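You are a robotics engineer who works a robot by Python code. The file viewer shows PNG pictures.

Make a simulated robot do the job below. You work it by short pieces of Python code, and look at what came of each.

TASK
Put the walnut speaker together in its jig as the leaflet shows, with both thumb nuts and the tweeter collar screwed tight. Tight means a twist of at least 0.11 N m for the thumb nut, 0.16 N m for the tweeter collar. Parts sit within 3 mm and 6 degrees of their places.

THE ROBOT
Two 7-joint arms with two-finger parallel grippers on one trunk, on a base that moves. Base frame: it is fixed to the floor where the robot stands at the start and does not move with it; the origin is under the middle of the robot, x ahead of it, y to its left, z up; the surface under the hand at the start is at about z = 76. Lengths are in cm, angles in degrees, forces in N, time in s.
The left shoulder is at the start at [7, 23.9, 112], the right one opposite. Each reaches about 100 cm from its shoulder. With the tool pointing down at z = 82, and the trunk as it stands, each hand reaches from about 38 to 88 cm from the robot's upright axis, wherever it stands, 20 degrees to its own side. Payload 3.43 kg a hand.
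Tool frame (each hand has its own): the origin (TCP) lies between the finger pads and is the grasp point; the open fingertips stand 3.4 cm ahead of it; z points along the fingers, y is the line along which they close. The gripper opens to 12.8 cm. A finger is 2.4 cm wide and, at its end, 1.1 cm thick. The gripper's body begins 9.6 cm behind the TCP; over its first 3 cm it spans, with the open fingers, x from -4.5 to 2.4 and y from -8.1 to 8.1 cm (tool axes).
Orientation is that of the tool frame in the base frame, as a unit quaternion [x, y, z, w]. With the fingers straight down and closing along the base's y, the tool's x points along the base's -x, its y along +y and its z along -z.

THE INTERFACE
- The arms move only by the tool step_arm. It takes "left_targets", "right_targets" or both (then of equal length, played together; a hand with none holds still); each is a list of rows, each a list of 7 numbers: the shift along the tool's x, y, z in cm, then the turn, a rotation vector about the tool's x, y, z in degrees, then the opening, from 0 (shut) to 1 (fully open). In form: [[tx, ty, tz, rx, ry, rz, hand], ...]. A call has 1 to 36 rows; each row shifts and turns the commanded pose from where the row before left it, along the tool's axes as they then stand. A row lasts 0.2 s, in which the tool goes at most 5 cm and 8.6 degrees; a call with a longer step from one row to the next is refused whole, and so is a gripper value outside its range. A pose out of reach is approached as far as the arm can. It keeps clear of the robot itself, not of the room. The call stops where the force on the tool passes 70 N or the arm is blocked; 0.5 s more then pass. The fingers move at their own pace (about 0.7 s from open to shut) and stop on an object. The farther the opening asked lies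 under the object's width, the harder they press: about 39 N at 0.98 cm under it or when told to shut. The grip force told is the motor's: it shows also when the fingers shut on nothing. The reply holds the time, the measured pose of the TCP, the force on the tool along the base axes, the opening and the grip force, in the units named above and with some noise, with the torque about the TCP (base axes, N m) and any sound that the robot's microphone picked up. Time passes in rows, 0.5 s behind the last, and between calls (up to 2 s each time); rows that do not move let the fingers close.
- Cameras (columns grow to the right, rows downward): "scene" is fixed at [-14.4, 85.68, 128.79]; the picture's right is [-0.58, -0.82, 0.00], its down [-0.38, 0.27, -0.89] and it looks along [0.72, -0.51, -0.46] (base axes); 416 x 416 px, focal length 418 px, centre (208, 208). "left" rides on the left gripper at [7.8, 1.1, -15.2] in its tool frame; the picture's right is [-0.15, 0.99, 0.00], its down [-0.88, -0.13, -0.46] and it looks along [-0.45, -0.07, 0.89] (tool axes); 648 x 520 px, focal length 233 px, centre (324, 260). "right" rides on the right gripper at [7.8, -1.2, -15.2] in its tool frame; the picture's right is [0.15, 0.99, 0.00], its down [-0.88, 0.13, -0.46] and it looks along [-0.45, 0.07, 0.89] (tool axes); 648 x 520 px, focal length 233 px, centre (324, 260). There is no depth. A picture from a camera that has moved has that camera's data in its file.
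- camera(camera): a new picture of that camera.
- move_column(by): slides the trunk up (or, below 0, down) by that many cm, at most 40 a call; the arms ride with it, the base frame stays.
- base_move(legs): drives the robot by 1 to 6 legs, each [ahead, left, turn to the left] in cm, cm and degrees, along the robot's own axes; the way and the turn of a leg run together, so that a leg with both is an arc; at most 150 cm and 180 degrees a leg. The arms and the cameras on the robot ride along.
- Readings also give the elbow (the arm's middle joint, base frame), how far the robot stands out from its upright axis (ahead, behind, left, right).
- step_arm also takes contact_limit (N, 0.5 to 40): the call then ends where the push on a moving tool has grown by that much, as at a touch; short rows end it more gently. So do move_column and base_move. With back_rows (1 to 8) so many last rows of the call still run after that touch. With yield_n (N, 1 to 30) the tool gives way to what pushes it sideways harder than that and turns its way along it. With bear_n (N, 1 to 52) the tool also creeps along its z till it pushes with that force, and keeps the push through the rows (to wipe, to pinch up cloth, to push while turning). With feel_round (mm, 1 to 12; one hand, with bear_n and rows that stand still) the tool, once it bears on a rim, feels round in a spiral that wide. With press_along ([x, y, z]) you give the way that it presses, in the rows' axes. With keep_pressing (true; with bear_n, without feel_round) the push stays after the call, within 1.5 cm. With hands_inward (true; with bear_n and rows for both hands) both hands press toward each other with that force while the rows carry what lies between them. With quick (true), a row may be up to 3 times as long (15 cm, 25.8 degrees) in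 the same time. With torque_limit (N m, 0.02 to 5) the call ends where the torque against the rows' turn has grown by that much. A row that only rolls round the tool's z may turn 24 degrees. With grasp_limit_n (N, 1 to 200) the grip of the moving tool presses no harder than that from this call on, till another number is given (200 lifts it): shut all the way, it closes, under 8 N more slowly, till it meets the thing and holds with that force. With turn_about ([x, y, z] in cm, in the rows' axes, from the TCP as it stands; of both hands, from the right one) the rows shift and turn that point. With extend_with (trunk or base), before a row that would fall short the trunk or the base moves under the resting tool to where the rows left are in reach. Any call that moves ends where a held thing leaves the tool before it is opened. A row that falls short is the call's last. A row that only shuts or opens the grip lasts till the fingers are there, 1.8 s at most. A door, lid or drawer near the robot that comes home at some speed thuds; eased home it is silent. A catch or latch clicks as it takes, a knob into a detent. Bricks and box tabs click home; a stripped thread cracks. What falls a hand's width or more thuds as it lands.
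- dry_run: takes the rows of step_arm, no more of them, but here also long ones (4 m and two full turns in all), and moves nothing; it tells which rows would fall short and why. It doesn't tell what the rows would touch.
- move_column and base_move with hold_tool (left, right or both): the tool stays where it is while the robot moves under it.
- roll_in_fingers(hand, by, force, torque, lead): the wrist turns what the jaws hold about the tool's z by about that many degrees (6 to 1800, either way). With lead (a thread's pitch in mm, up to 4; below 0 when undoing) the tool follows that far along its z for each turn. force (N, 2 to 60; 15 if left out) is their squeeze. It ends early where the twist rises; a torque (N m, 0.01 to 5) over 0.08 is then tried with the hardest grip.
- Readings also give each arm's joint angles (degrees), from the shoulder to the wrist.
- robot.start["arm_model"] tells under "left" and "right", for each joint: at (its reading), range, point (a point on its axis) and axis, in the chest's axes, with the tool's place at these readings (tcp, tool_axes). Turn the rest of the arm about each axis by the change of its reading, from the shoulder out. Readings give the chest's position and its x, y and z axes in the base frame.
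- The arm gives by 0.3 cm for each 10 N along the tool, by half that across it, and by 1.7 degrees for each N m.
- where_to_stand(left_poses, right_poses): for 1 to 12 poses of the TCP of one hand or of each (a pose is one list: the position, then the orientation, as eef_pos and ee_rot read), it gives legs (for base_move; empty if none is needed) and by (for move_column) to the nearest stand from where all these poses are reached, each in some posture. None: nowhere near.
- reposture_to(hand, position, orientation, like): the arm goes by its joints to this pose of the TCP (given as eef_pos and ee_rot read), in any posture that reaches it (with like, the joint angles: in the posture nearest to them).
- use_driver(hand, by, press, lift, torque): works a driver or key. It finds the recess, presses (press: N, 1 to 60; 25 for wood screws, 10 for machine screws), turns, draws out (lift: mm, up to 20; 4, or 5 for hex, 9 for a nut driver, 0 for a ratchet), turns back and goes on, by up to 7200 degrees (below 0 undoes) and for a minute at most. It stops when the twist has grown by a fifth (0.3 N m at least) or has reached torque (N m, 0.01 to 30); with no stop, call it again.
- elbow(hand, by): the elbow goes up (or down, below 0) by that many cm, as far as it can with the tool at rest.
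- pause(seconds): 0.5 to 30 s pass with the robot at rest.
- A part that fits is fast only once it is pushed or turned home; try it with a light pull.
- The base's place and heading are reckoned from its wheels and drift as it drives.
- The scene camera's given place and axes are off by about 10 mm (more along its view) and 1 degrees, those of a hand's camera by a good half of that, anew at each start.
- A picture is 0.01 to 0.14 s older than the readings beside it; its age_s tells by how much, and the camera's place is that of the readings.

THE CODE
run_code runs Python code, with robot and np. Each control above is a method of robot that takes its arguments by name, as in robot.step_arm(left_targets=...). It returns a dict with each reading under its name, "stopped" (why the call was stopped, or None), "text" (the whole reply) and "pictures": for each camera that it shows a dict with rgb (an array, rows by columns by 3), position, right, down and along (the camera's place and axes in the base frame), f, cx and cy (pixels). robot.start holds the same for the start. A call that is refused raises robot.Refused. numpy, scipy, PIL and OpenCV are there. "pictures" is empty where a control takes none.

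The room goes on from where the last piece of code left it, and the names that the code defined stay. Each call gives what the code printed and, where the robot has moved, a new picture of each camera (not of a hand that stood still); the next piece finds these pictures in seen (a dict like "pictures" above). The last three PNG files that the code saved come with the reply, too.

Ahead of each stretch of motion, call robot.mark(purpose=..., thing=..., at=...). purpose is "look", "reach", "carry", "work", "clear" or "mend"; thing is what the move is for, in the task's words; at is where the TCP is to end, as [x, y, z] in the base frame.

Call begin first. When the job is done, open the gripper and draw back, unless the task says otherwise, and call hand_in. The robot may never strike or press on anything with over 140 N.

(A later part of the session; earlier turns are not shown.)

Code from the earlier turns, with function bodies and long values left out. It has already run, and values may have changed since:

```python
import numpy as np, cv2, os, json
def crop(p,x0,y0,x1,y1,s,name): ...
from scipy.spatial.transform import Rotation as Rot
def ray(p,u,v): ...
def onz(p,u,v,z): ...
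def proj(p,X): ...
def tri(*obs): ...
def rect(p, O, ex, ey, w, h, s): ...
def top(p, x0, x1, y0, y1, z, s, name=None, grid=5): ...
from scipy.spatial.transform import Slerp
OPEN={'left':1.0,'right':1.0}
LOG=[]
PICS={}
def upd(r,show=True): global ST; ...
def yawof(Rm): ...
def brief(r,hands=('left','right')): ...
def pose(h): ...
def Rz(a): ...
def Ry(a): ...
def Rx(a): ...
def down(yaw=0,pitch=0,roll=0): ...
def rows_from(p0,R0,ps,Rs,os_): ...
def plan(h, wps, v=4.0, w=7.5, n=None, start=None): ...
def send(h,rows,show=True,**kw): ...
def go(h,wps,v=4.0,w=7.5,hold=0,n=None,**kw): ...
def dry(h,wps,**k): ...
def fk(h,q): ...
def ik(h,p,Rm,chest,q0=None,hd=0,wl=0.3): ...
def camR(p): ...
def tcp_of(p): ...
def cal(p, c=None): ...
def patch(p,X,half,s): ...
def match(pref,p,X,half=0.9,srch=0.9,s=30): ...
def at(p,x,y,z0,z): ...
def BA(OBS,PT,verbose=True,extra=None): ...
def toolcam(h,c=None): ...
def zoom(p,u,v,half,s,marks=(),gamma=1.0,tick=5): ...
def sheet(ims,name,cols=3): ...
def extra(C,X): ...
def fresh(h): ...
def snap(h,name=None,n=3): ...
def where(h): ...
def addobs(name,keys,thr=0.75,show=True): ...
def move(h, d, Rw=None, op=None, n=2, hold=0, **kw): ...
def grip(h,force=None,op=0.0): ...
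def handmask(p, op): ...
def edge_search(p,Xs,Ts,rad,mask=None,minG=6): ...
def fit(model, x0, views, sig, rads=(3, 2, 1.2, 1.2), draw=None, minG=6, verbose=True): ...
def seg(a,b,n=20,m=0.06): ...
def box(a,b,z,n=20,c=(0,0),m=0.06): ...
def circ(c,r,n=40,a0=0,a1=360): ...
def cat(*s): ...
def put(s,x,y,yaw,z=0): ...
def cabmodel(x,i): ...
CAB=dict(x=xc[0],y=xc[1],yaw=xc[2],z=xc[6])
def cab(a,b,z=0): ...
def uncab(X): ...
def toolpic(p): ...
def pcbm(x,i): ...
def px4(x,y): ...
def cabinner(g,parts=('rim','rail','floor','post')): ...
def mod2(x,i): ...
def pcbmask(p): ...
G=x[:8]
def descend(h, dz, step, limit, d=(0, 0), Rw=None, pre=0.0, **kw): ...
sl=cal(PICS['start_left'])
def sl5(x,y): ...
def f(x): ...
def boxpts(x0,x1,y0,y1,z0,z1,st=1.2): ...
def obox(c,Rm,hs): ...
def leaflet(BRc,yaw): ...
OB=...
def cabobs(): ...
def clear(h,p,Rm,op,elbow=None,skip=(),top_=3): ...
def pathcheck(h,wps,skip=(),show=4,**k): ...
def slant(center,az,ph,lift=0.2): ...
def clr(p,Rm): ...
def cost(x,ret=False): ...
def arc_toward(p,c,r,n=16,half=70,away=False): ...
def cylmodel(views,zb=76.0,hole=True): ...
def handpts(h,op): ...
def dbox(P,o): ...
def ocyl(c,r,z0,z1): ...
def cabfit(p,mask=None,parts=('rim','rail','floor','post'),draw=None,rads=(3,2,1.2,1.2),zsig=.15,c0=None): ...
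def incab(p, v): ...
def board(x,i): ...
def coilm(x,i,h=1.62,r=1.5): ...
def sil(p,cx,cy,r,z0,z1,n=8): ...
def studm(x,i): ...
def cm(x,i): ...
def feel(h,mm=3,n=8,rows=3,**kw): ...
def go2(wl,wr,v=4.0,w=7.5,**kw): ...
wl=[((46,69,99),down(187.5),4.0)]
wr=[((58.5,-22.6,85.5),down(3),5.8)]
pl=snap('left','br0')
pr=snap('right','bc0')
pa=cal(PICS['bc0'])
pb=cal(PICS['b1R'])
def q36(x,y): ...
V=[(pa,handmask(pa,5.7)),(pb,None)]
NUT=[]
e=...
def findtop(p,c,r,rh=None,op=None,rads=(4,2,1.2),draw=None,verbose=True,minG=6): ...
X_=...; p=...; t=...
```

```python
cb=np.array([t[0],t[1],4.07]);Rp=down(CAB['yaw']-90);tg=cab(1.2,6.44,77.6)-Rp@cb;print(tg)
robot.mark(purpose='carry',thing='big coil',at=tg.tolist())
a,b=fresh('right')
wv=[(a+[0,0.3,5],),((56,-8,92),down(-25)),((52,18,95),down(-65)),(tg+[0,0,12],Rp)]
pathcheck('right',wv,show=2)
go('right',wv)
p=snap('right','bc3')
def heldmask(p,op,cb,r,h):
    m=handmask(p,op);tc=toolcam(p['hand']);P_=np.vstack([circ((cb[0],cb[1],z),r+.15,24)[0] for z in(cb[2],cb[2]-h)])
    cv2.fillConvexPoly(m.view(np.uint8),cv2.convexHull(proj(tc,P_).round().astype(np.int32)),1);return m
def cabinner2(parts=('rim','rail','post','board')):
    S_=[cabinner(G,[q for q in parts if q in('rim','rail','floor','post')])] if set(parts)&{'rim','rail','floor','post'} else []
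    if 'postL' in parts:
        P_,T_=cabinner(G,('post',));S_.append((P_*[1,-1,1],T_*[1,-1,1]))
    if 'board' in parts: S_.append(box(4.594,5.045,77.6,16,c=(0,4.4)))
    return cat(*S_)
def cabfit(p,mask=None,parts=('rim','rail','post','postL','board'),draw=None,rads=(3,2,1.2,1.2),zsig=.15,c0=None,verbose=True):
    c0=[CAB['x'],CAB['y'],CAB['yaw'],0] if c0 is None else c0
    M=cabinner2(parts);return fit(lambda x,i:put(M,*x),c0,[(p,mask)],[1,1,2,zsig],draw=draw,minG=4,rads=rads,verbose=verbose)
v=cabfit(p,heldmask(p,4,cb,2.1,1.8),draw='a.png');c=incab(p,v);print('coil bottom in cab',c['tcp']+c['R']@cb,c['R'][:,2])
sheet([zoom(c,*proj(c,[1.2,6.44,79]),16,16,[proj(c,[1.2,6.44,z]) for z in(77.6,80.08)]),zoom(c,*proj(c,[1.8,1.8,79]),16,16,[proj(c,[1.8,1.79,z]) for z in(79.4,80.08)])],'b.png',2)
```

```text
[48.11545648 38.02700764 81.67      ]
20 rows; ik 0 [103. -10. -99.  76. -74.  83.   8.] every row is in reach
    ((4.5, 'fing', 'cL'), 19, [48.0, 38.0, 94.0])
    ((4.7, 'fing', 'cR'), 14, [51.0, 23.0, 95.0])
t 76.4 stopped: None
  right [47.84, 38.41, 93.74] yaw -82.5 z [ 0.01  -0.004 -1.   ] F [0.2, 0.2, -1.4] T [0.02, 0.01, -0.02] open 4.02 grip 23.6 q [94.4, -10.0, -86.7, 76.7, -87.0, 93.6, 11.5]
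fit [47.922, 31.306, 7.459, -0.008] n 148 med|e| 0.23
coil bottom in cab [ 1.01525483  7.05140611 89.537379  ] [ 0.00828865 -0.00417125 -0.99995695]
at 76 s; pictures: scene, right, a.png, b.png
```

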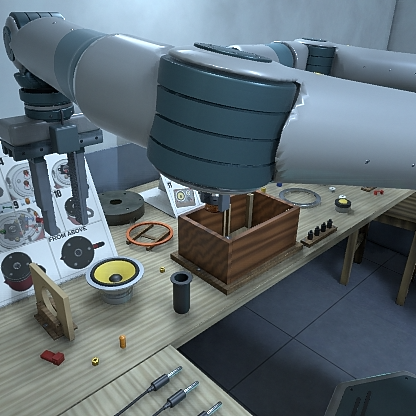

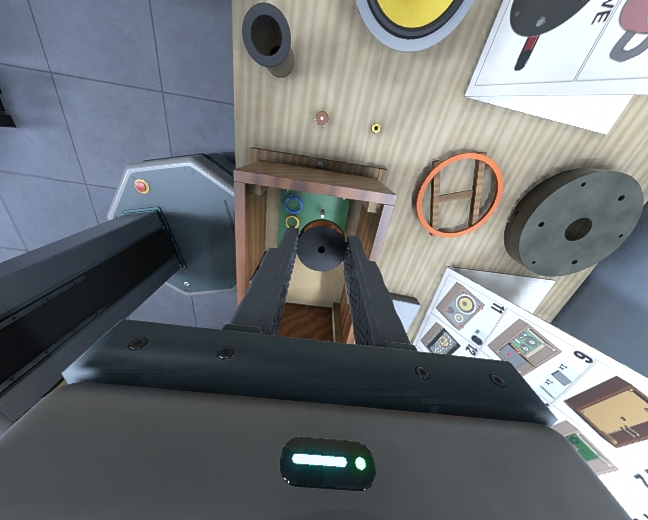

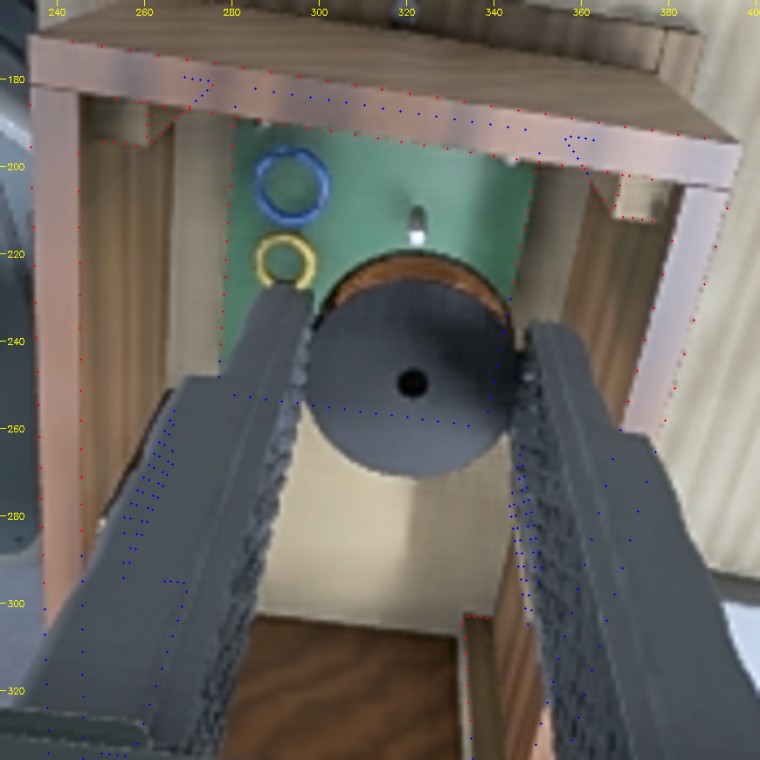

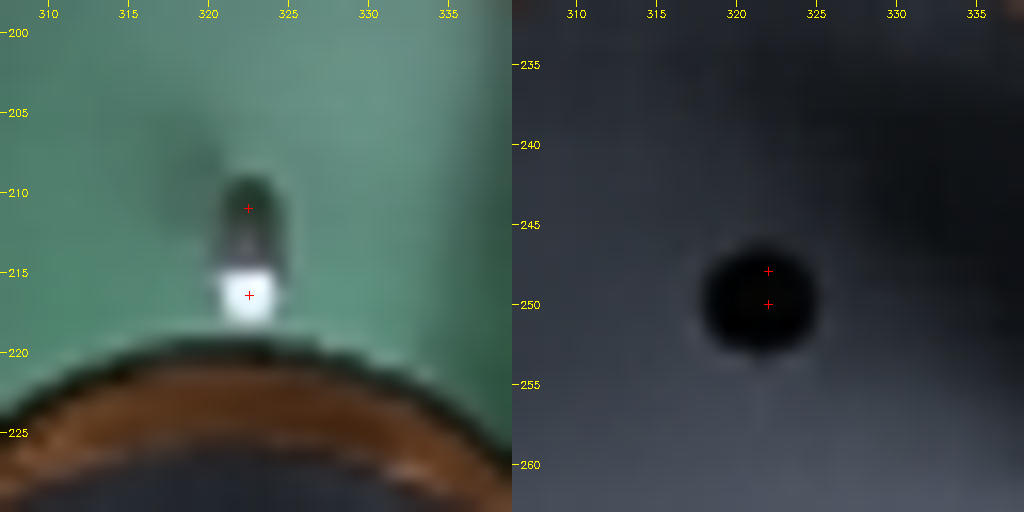

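```python
def servo(h,c,cb,path,Rc,v=3.0,op=None,**kw):
    # c: picture in the work's frame; cb: held point in the tool frame; path: where that point goes
    wps=[(np.array(q,float)-Rc@cb,Rc,op if i==len(path)-1 else None) for i,q in enumerate(path)]
    rows,_,_=plan(h,wps,v=v,start=(c['tcp'],c['R']));return send(h,rows,**kw)
def seat(h,c,cb,xy,z1,z2,Rc=None,step=.08,limit=3.5,**kw):
    # sideways onto xy while going down to z1, then slowly towards z2 till a touch
    now=c['tcp']+c['R']@cb;Rc=c['R'] if Rc is None else Rc;k=max(2,int(np.ceil((now[2]-z1)/.5)));ps=[];Rs=[]
    sl_=Slerp([0,1],Rot.from_matrix([c['R'],Rc]))
    for i in range(k):
        a=min(1,(i+1)/2);Rm=sl_(a).as_matrix();ps.append(np.r_[now[:2]+(np.array(xy)-now[:2])*a,now[2]+(z1-now[2])*(i+1)/k]-Rm@cb);Rs.append(Rm)
    n=int(np.ceil((z1-z2)/step-1e-6))
    for i in range(n): ps.append(np.r_[xy,z1+(z2-z1)*(i+1)/n]-Rc@cb);Rs.append(Rc)
    r=send(h,rows_from(c['tcp'],c['R'],ps,Rs,[OPEN[h]]*len(ps)),contact_limit=limit,**kw)
    e=[l for l in r['text'].split('\n') if 'heard' in l]
    if e: print(e)
    return r
Rc=down(-90)
servo('right',c,cb,[(1.2,6.5,87.5),(1.2,6.44,81.2)],Rc)
p=snap('right','bc4');v=cabfit(p,heldmask(p,4,cb,2.1,1.8),draw='a.png');c=incab(p,v);print('coil bottom in cab',c['tcp']+c['R']@cb,c['R'][:,2])
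```

```text
t 77.7 stopped: None
  right [48.15, 37.81, 85.46] yaw -82.5 z [ 0.001  0.002 -1.   ] F [0.2, -0.8, -2.1] T [0.02, 0.01, -0.01] open 4.02 grip 23.5 q [88.0, -8.6, -91.6, 78.7, -92.0, 88.2, 11.9]
fit [47.816, 31.376, 7.347, 0.18] n 110 med|e| 0.28
coil bottom in cab [ 1.21087459  6.18379434 81.2900704 ] [ 5.49661965e-04  3.32623682e-03 -9.99994317e-01]
at 78 s; pictures: scene, right, a.png
```

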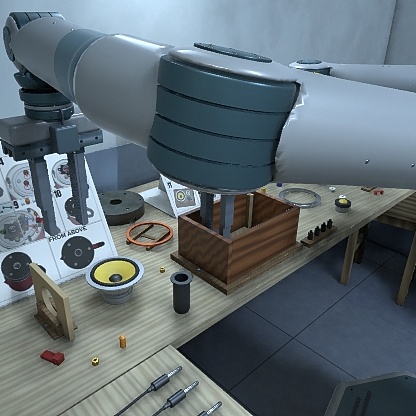

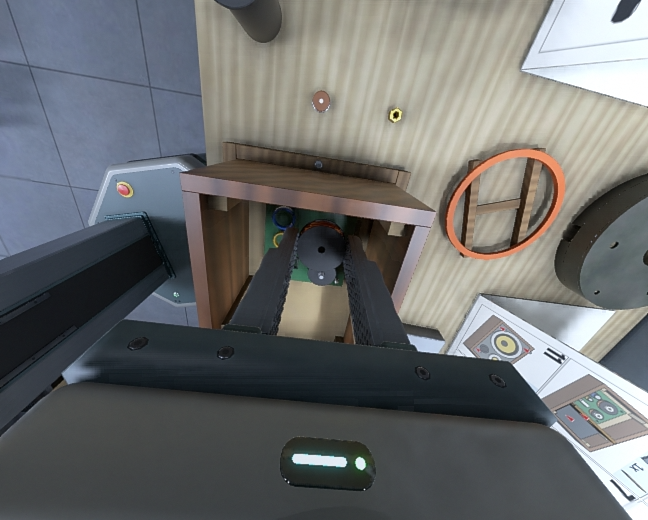

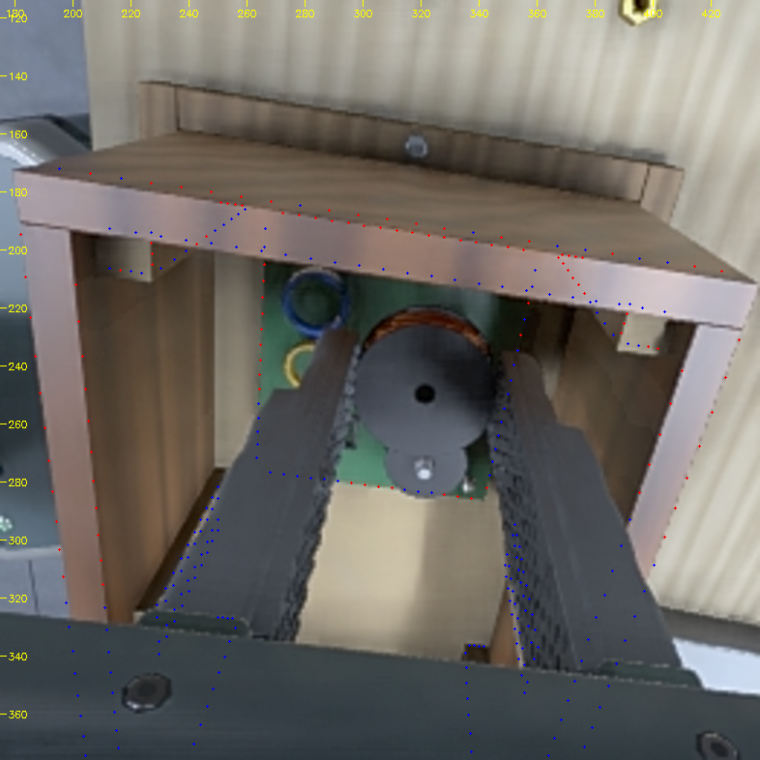

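```python
WALLS=[([-7.5,-11.5,76],[-6.5,11.5,86.8]),([6.5,-11.5,76],[7.5,11.5,86.8]),([-7.5,-11.5,76],[7.5,-10.5,86.8]),([-7.5,10.5,76],[7.5,11.5,86.8])]
def visible(P_,o,boxes,eps=.04):
    ok=np.ones(len(P_),bool);d=o-P_
    for lo,hi in boxes:
        lo=np.array(lo)+eps;hi=np.array(hi)-eps
        with np.errstate(divide='ignore',invalid='ignore'): t0=(lo-P_)/d;t1=(hi-P_)/d
        a=np.minimum(t0,t1).max(1);b=np.maximum(t0,t1).min(1);ok&=~((a<b)&(b>0)&(a<1))
    return ok
def score(p,M,mask):
    q,n,ok=edge_search(p,*M,1.0,mask,4);e=np.abs(((proj(p,M[0])-q)*n).sum(1));return float((ok*np.exp(-.5*(e/.5)**2)).sum())
EXTRA={}
def cabfit(p,mask=None,parts=('rim','rail','post','postL','board'),extra=(),draw=None,zsig=.15,c0=None,verbose=True,boxes=()):
    c0=np.array([CAB['x'],CAB['y'],CAB['yaw'],0] if c0 is None else c0,float)
    M=cat(cabinner2(parts),*extra);o=Rz(-c0[2])@(p['position']-[c0[0],c0[1],0]);k=visible(M[0],o,WALLS+list(boxes));M=(M[0][k],M[1][k]);best=None
    for dx,dy in[(0,0),(.25,0),(-.25,0),(0,.25),(0,-.25)]:
        x=fit(lambda x,i:put(M,*x),c0+[dx,dy,0,0],[(p,mask)],[1,1,1,zsig],minG=4,rads=(3,2,1.2,1.2),verbose=False);s=score(p,put(M,*x),mask)
        if best is None or s>best[0]: best=(s,x)
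    return fit(lambda x,i:put(M,*x),best[1],[(p,mask)],[1,1,1,zsig],minG=4,rads=(1.2,1.0),draw=draw,verbose=verbose)
v=cabfit(p,heldmask(p,4,cb,2.1,1.8),draw='a.png',extra=[circ((1.8,1.79,79.38),1.5,24),circ((1.8,1.79,80.08),.19,8)]);c=incab(p,v);print('coil bottom in cab',c['tcp']+c['R']@cb,c['R'][:,2])
sheet([zoom(c,*proj(c,[1.8,1.8,79]),20,16,[proj(c,[1.8,1.79,z]) for z in(79.4,80.08)]+[proj(c,[3.8,.2,78.1])],gamma=.7)],'b.png',1)
```

```text
fit [47.85, 31.228, 7.458, 0.17] n 143 med|e| 0.34
coil bottom in cab [ 1.20885876  6.33216518 81.30084867] [ 5.56094150e-04  3.32516751e-03 -9.99994317e-01]
at 78 s; pictures: a.png, b.png
```

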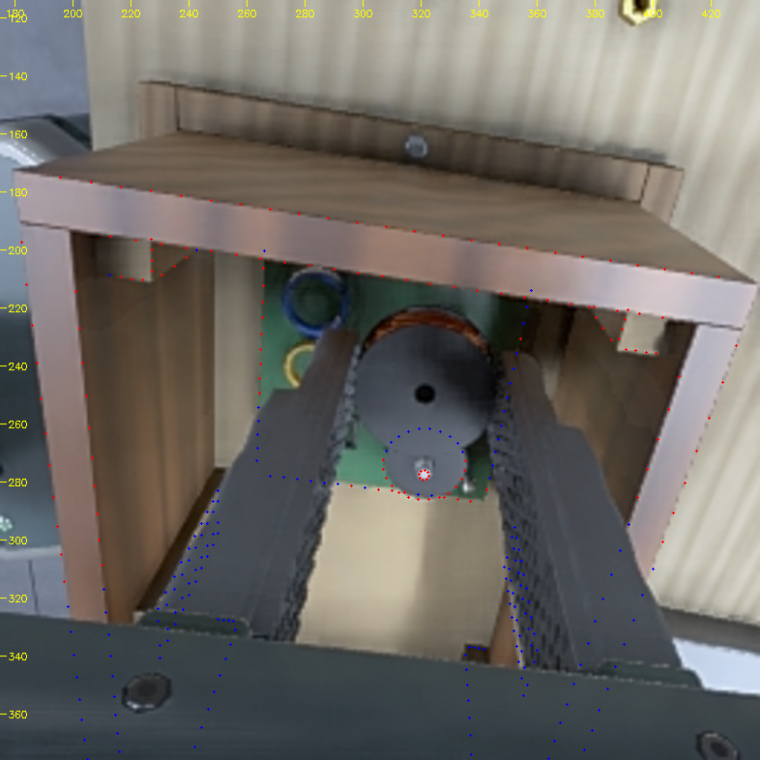

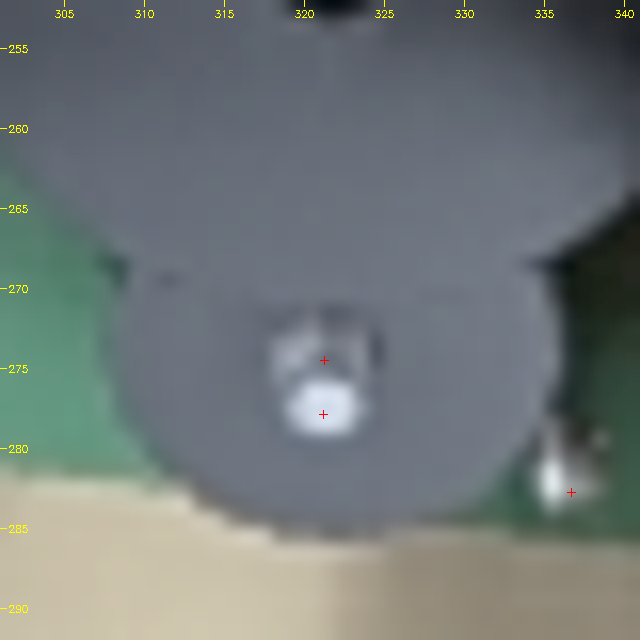

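```python
r=seat('right',c,cb,(1.2,6.47),80.5,79.4)
if not r['stopped']: r=descend('right',2.3,0.12,5)
p=snap('right','bc5');v=cabfit(p,heldmask(p,4,cb,2.1,1.8),c0=v);c=incab(p,v);print('coil bottom in cab',c['tcp']+c['R']@cb)
crop(p,260,190,390,300,9,'a.png')
```

```text
t 81.3 stopped: None
  right [48.21, 37.8, 83.46] yaw -82.5 z [-0.     0.003 -1.   ] F [-0.5, 1.1, -0.9] T [0.07, -0.01, 0.06] open 4.02 grip 23.4 q [86.5, -8.8, -92.8, 78.0, -93.2, 86.9, 11.6]
t 85.2 stopped: stopped in row 17 (right hand): the force on the tool changed by as much as was asked; the commanded pose now lies on the row's line, as far along as the tool got
  right [48.28, 37.88, 82.04] yaw -82.5 z [-0.001 -0.002 -1.   ] F [-1.7, -0.6, 0.9] T [-0.05, 0.01, -0.02] open 4.02 grip 23.8 q [85.3, -9.1, -93.7, 77.2, -94.0, 86.1, 11.2]
fit [47.839, 31.072, 7.332, 0.17] n 90 med|e| 0.24
coil bottom in cab [ 1.2392405   6.50987097 77.84316601]
at 85 s; pictures: scene, right, a.png
```

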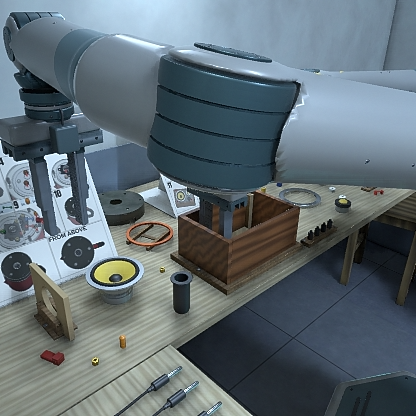

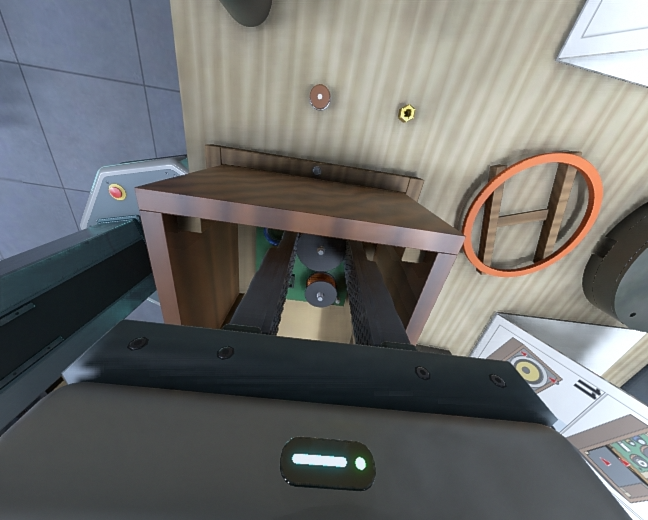

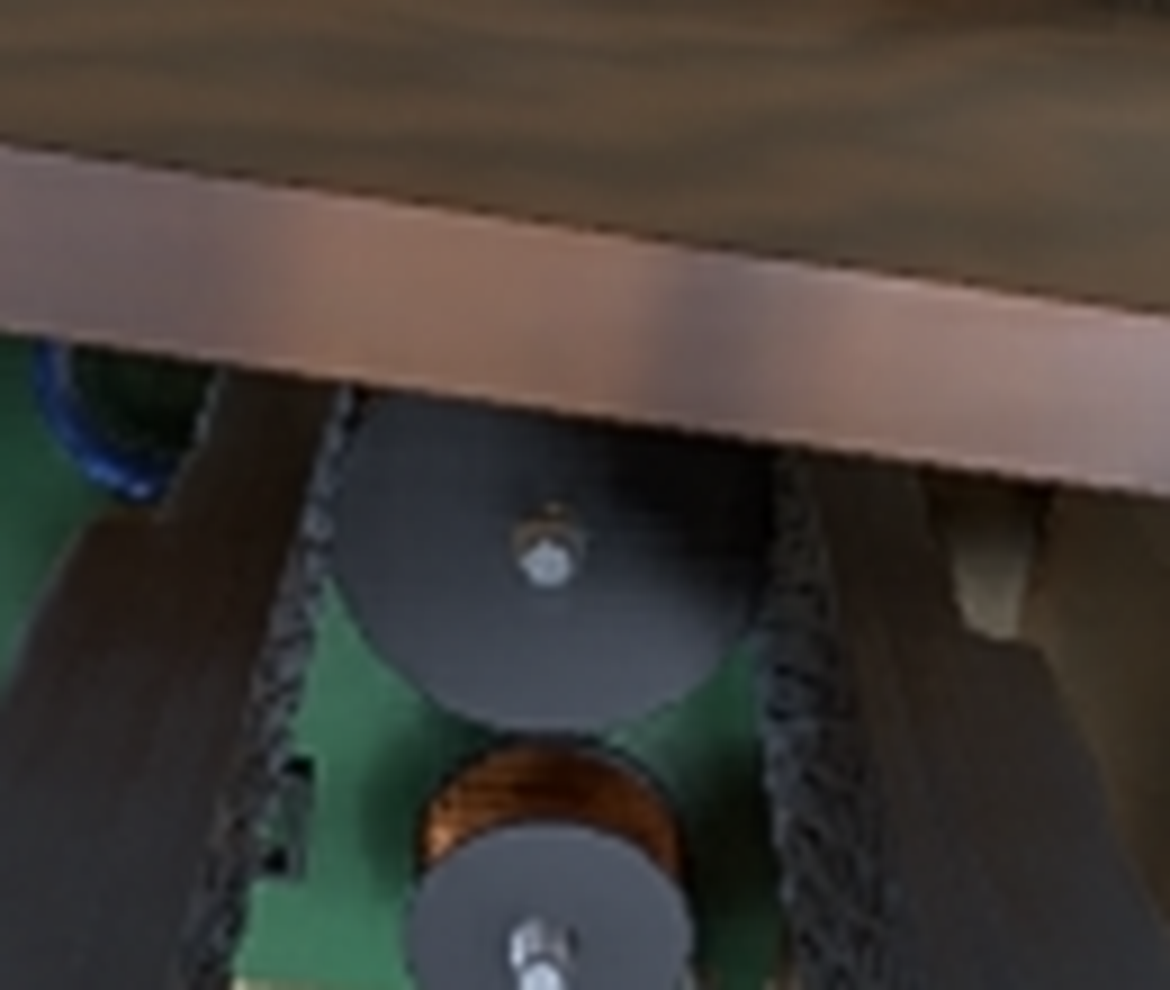

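```python
robot.mark(purpose='clear',thing='big coil',at=[48.5,36,93])
send('right',[[0,0,0,0,0,0,4.8/12.8]],show=False)
a,b=fresh('right')
go('right',[(a+[0,0,5],),(a+[0.4,-1.5,11],down(-78))],v=3.5)
p=snap('right','bc6');v=cabfit(p,handmask(p,4.8),c0=v);c=incab(p,v)
V=[(c,handmask(p,4.6))]
print(fit(lambda x,i:cat(circ((1.2,6.44,x[0]),2.05,30),circ((1.8,1.79,x[1]),1.5,30)),[79.45,79.38],V,[.5,.5],rads=(2,1.2)))
crop(p,260,160,390,270,9,'a.png')
```

```text
t 87.4 stopped: None
  right [48.68, 36.3, 92.99] yaw -78.0 z [ 0.003  0.01  -1.   ] F [-0.6, -0.4, -0.4] T [0.04, -0.01, -0.01] open 4.8 grip 0.1 q [93.7, -6.3, -87.1, 81.7, -87.2, 92.4, 8.2]
fit [47.769, 31.159, 7.402, 0.043] n 254 med|e| 0.24
fit [79.596, 79.325] n 60 med|e| 0.23
[79.59554156 79.3245887 ]
at 87 s; pictures: scene, right, a.png
```

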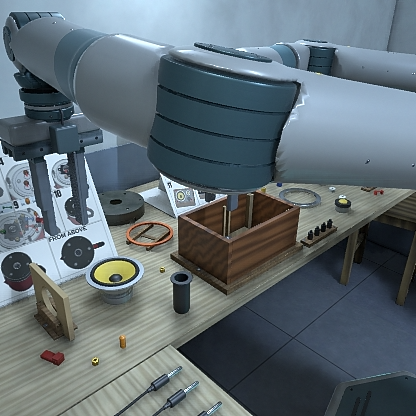

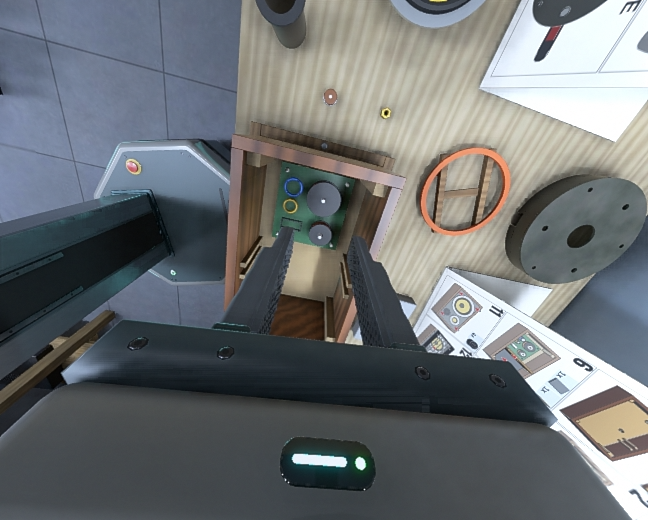

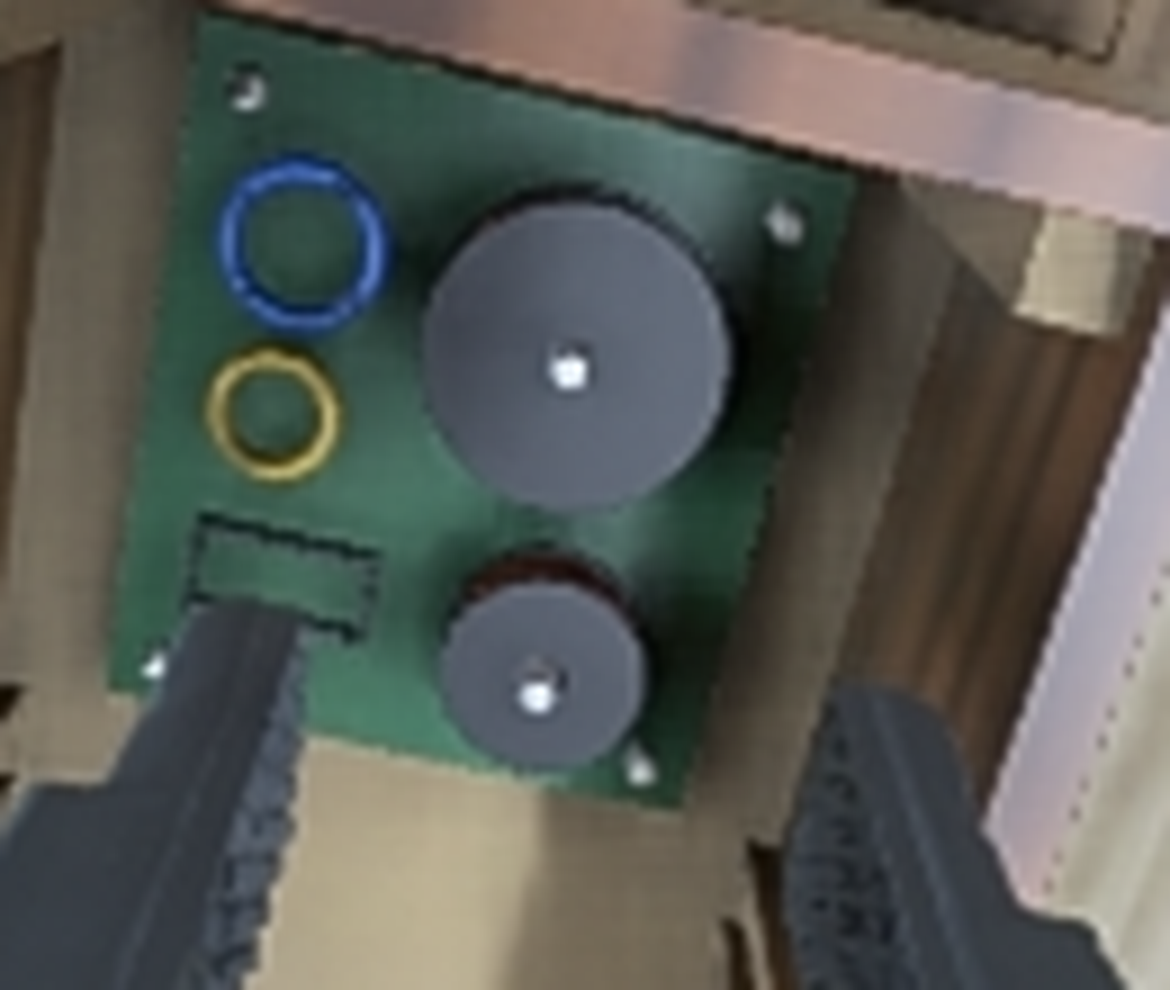

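```python
CAB.update(x=47.8,y=31.25,yaw=7.45);cabobs()
n0=np.array([58.47,-15.0,76.95]);Rn=down(-50)
robot.mark(purpose='reach',thing='thumb nut',at=[58.47,-15,79.75])
wv=[((52,18,94),down(-68),4),((57.5,-9,88),Rn,3.4),(n0*[1,1,0]+[0,0,82.2],Rn,3.2)]
go('right',wv)
p=snap('right','n10');X_,t=findtop(p,n0,.93,.26,3.0,draw='a.png',rads=(5,2,1.2));print(p['tcp'],X_,t,p['R'][:,2])
```

```text
t 91.0 stopped: None
  right [58.59, -14.88, 82.37] yaw -49.8 z [-0.002 -0.004 -1.   ] F [0.5, -0.6, -0.2] T [0.05, -0.01, 0.01] open 3.25 grip 0.0 q [80.5, 67.0, -89.7, 131.4, -98.4, 86.3, -43.6]
fit [58.559, -15.225] n 40 med|e| 0.13
[ 58.69470299 -15.03948571  82.50901349] [ 58.55864945 -15.22466287  76.95      ] [-0.04786774 -0.19972315  5.55996866] [-0.00256364 -0.00356386 -0.99999036]
at 91 s; pictures: scene, right, a.png
```

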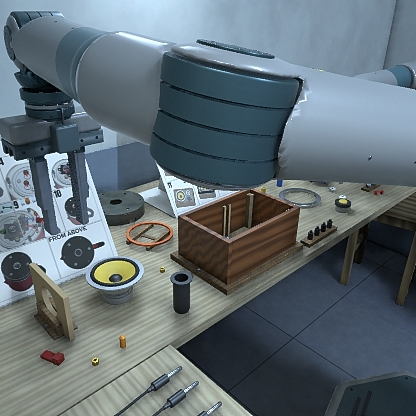

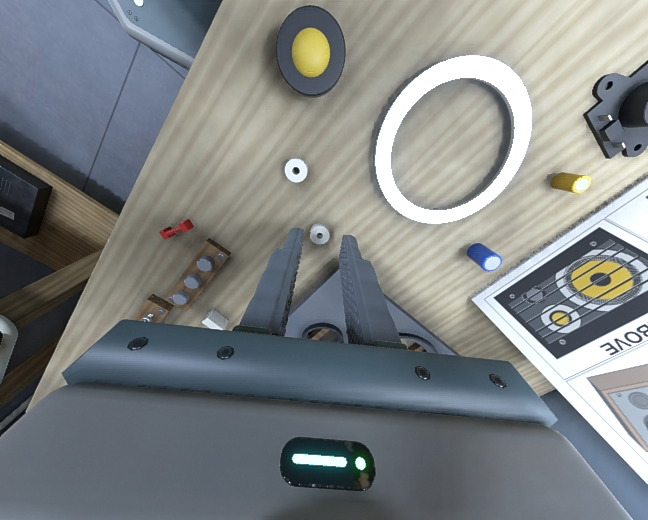

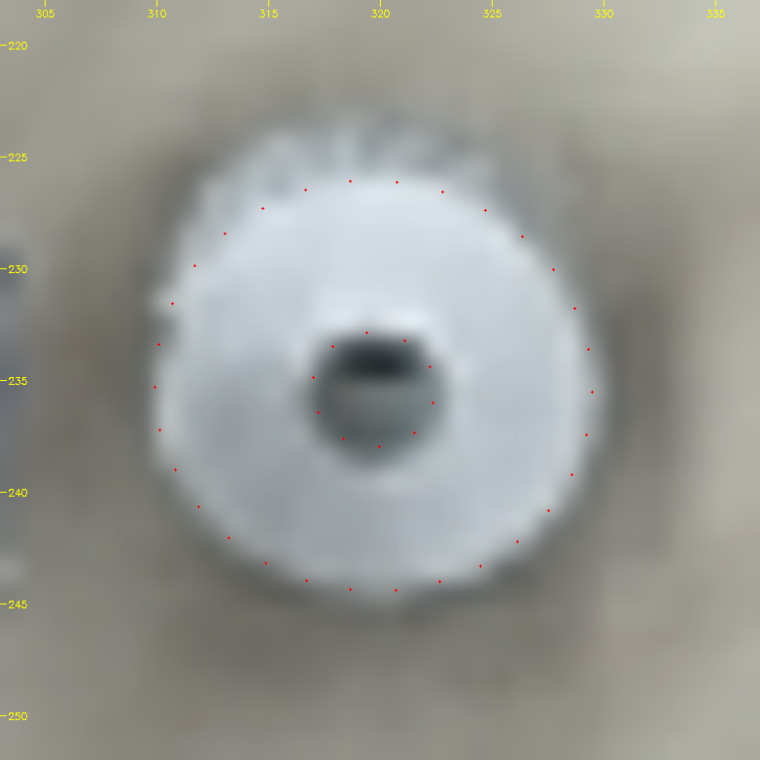

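```python
def zavg(h,p): 
    z=[l for l in LOG if h+'_eef_pos' in l][-1][h+'_eef_pos'][2];return (z+p['tcp'][2])/2
def rel(h,t,n=3,op=None,rv=(0,0,0),**kw):
    o=OPEN[h] if op is None else op/12.8;w_=np.array([1,1.5,1.]) if n==3 else np.ones(n);w_=w_/w_.sum()
    return send(h,[[*map(float,np.array(t)*a),*map(float,np.array(rv)*a),float(OPEN[h]+(o-OPEN[h])*b)] for a,b in zip(w_,np.cumsum(w_))],**kw)
dz=zavg('right',p)-79.73
rel('right',[t[0]-0.03,t[1],dz],op=2.8)
p=snap('right','n11');X_,t=findtop(p,[X_[0],X_[1],76.88+p['tcp'][2]-zavg('right',p)],.93,.27,2.6,draw='a.png');print(p['tcp'],X_,t)
if abs(t[0])<.08 and abs(t[1])<.3:
    grip('right',20);p=snap('right','n12');X_,t=findtop(p,X_,.93,.27,2.0,draw='b.png');print(t)
```

```text
t 93.0 stopped: None
  right [58.44, -14.99, 79.88] yaw -49.8 z [-0.004 -0.005 -1.   ] F [0.2, -1.1, -0.3] T [0.02, 0.0, -0.05] open 2.81 grip 0.2 q [77.4, 66.7, -90.7, 130.6, -101.8, 84.2, -43.7]
fit [58.668, -15.22] n 40 med|e| 0.18
[ 58.59852006 -15.1288048   79.8638967 ] [ 58.6681808  -15.21956907  76.87194835] [-0.11517992  0.01917991  2.99185752]
at 93 s; pictures: scene, right, a.png
```

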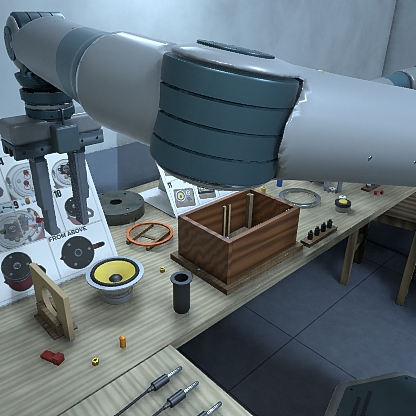

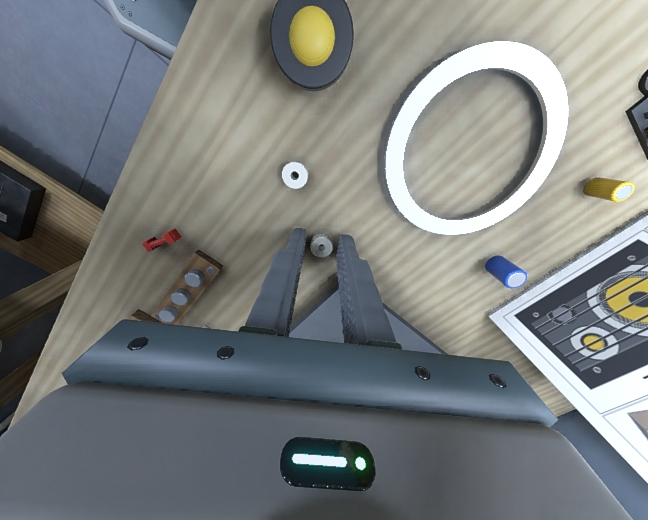

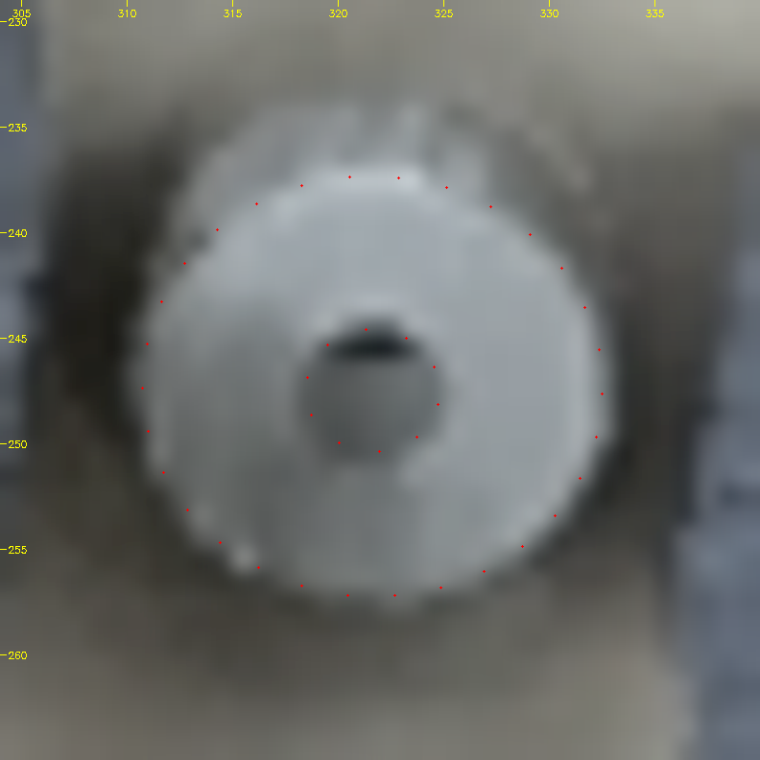

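```python
o=OPEN['right']
send('right',[[-0.06,0,0.09,0,0,0,o],[-0.06,0,0.09,0,0,0,o],[0,0,0,0,0,0,o],[0,0,0,0,0,0,0]],grasp_limit_n=20)
p=snap('right','n12');X_,t=findtop(p,[X_[0],X_[1],76.88+p['tcp'][2]-zavg('right',p)],.95,.29,2.1,draw='b.png');print(p['tcp'],t)
```

```text
t 94.5 stopped: None
  right [58.5, -15.07, 79.68] yaw -49.8 z [ 0.006 -0.005 -1.   ] F [0.2, 0.0, 1.8] T [-0.01, 0.04, -0.03] open 1.8 grip 17.4 q [77.1, 66.9, -90.7, 131.0, -102.7, 84.0, -43.4]
fit [58.552, -15.235] n 29 med|e| 0.22
[ 58.50532747 -15.19442118  79.68834182] [-0.04335143  0.0036391   2.80451738]
at 95 s; pictures: scene, right, b.png
```

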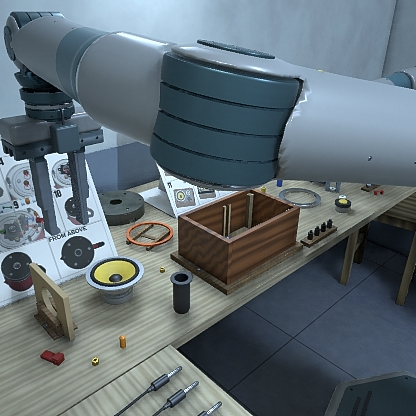

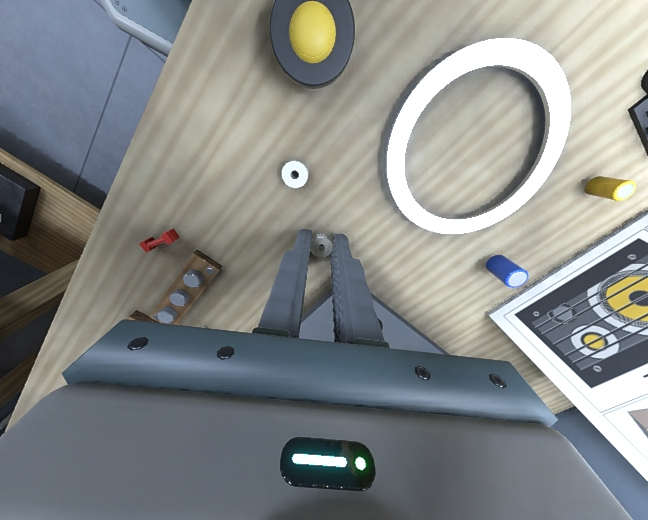

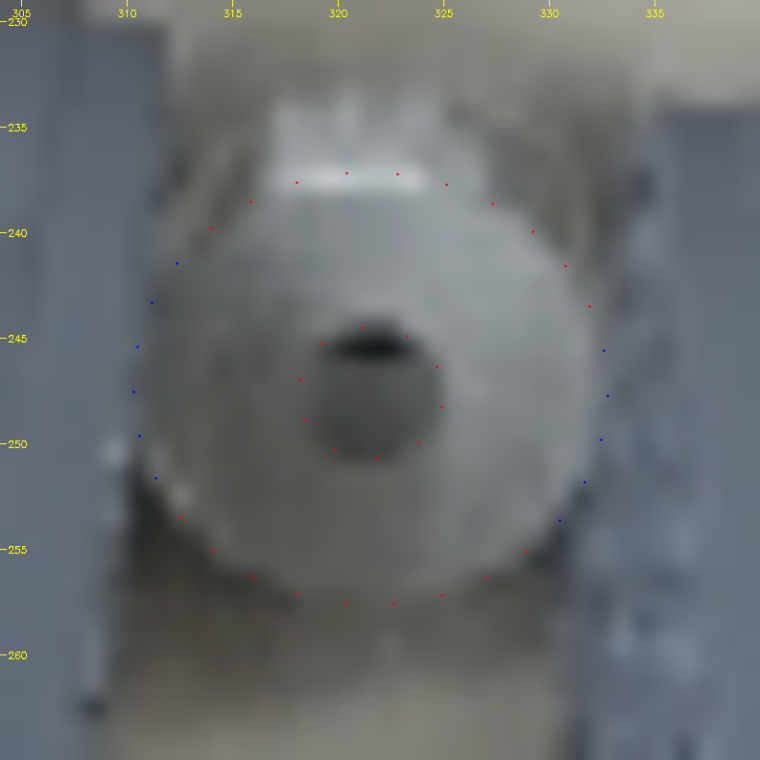

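```python
cb=np.array([-0.05,0.0,3.68]);Rp=down(CAB['yaw']-90);SS=(1.8,1.79);SB=(1.2,6.44)
tg=cab(*SS,80.1)-Rp@cb
robot.mark(purpose='carry',thing='thumb nut',at=tg.tolist())
a,b=fresh('right')
wv=[(a+[0,0.3,4],),((56.5,-4,91),down(-58)),((52,18,94),down(-75)),(tg+[0.3,-1,9.5],Rp),(tg+[0,0,4.5],Rp)]
pathcheck('right',wv,show=2)
go('right',wv)
COILS=[circ((*SS,79.33),1.5,24),circ((*SB,79.5),2.04,30),circ((*SB,80.08),.19,8)]
p=snap('right','n13');v=cabfit(p,heldmask(p,1.8,cb,.95,.9),draw='a.png',extra=COILS);c=incab(p,v);print('nut bottom in cab',c['tcp']+c['R']@cb,c['R'][:,2])
sheet([zoom(c,*proj(c,[1.5,3.5,79]),40,10,[proj(c,[*s,80.08]) for s in(SS,SB)],gamma=.7,tick=10)],'b.png',1)
```

```text
18 rows; ik 0 [  98.   -3. -100.   86.  -81.   80.   13.] every row is in reach
    ((3.6, 'fing', 'cF'), 16, [49.0, 33.0, 90.0])
    ((3.6, 'fing', 'cF'), 17, [49.0, 33.0, 88.0])
t 99.3 stopped: None
  right [49.45, 33.25, 88.11] yaw -82.5 z [-0.004  0.001 -1.   ] F [-0.9, -0.3, -0.1] T [-0.01, 0.0, -0.02] open 1.8 grip 17.7 q [90.1, -2.2, -89.9, 87.1, -89.9, 89.8, 14.0]
fit [47.743, 31.284, 7.147, 0.142] n 301 med|e| 0.27
nut bottom in cab [ 1.86246385  1.7863857  84.35550077] [-0.00651238  0.00513365 -0.99996562]
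at 99 s; pictures: scene, right, a.png, b.png
```

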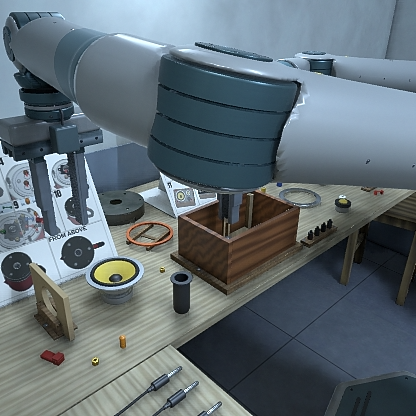

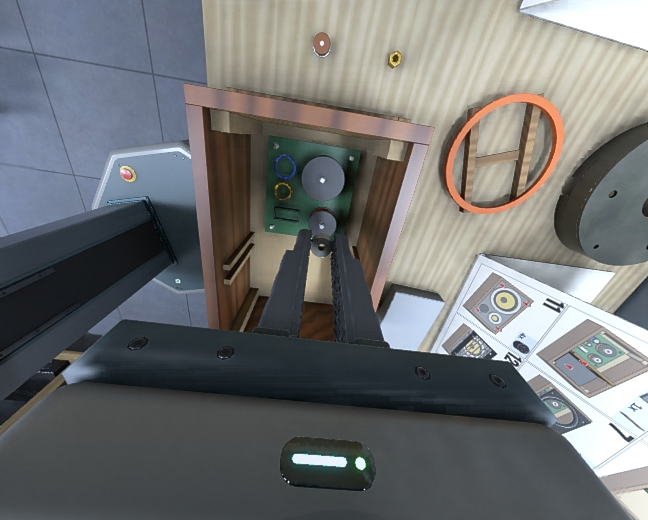

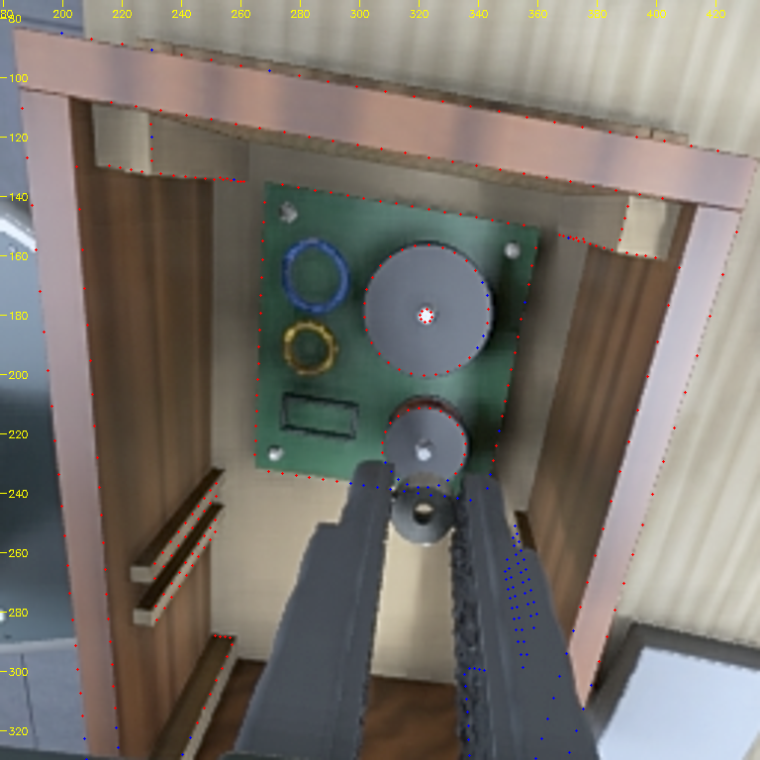

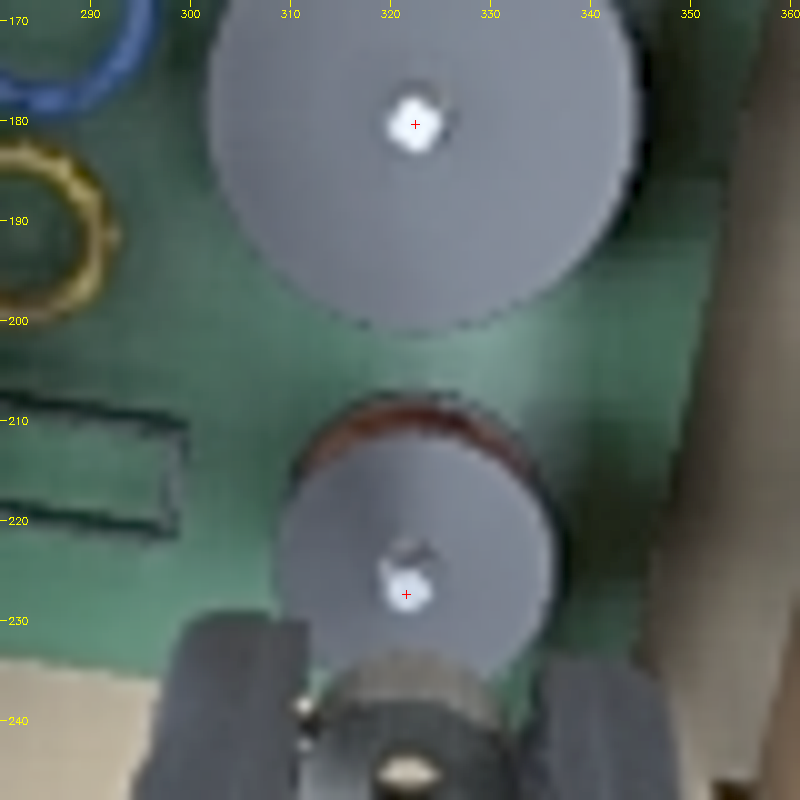

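```python
SS=(1.8,1.83);Rc=down(-90)
servo('right',c,cb,[(*SS,80.8)],Rc,v=2)
p=snap('right','n14');v=cabfit(p,heldmask(p,1.8,cb,.95,.9),extra=COILS,c0=v);c=incab(p,v);print('nut bottom in cab',c['tcp']+c['R']@cb,c['R'][:,2])
a=zoom(c,*proj(c,[1.5,3.5,79]),40,10,[proj(c,[*s,80.08]) for s in(SS,SB)],gamma=.7,tick=10)
r=seat('right',c,cb,SS,80.35,79.3,step=.06,limit=3)
p=snap('right','n15');v=cabfit(p,heldmask(p,1.8,cb,.95,.9),extra=COILS,c0=v);c=incab(p,v);print('nut bottom in cab',c['tcp']+c['R']@cb,c['R'][:,2])
sheet([a,zoom(c,*proj(c,[1.5,3.5,79]),40,10,[proj(c,[*s,80.08]) for s in(SS,SB)],gamma=.7,tick=10)],'b.png',2)
```

```text
t 100.3 stopped: None
  right [49.42, 33.5, 84.66] yaw -82.5 z [-0.001 -0.004 -1.   ] F [0.0, 0.0, -0.5] T [0.02, 0.0, 0.0] open 1.8 grip 17.4 q [87.5, -2.7, -92.2, 86.5, -92.5, 87.9, 13.9]
fit [47.77, 31.269, 7.166, 0.162] n 265 med|e| 0.26
nut bottom in cab [ 1.8451921   1.92446792 80.82329109] [-8.47277114e-04 -2.63039142e-03 -9.99996182e-01]
t 103.0 stopped: stopped in row 11 (right hand): the force on the tool changed by as much as was asked; the commanded pose now lies on the row's line, as far along as the tool got
  right [49.34, 33.39, 83.54] yaw -82.5 z [-0.001 -0.004 -1.   ] F [1.2, 0.6, 0.1] T [-0.02, 0.02, -0.04] open 1.8 grip 17.2 q [86.8, -2.6, -92.8, 86.7, -93.2, 87.3, 14.1]
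fit [47.826, 31.256, 7.131, 0.09] n 266 med|e| 0.28
nut bottom in cab [ 1.79894228  1.78704161 79.87324026] [ 2.64295052e-04 -4.71193034e-03 -9.99988864e-01]
at 103 s; pictures: scene, right, b.png
```

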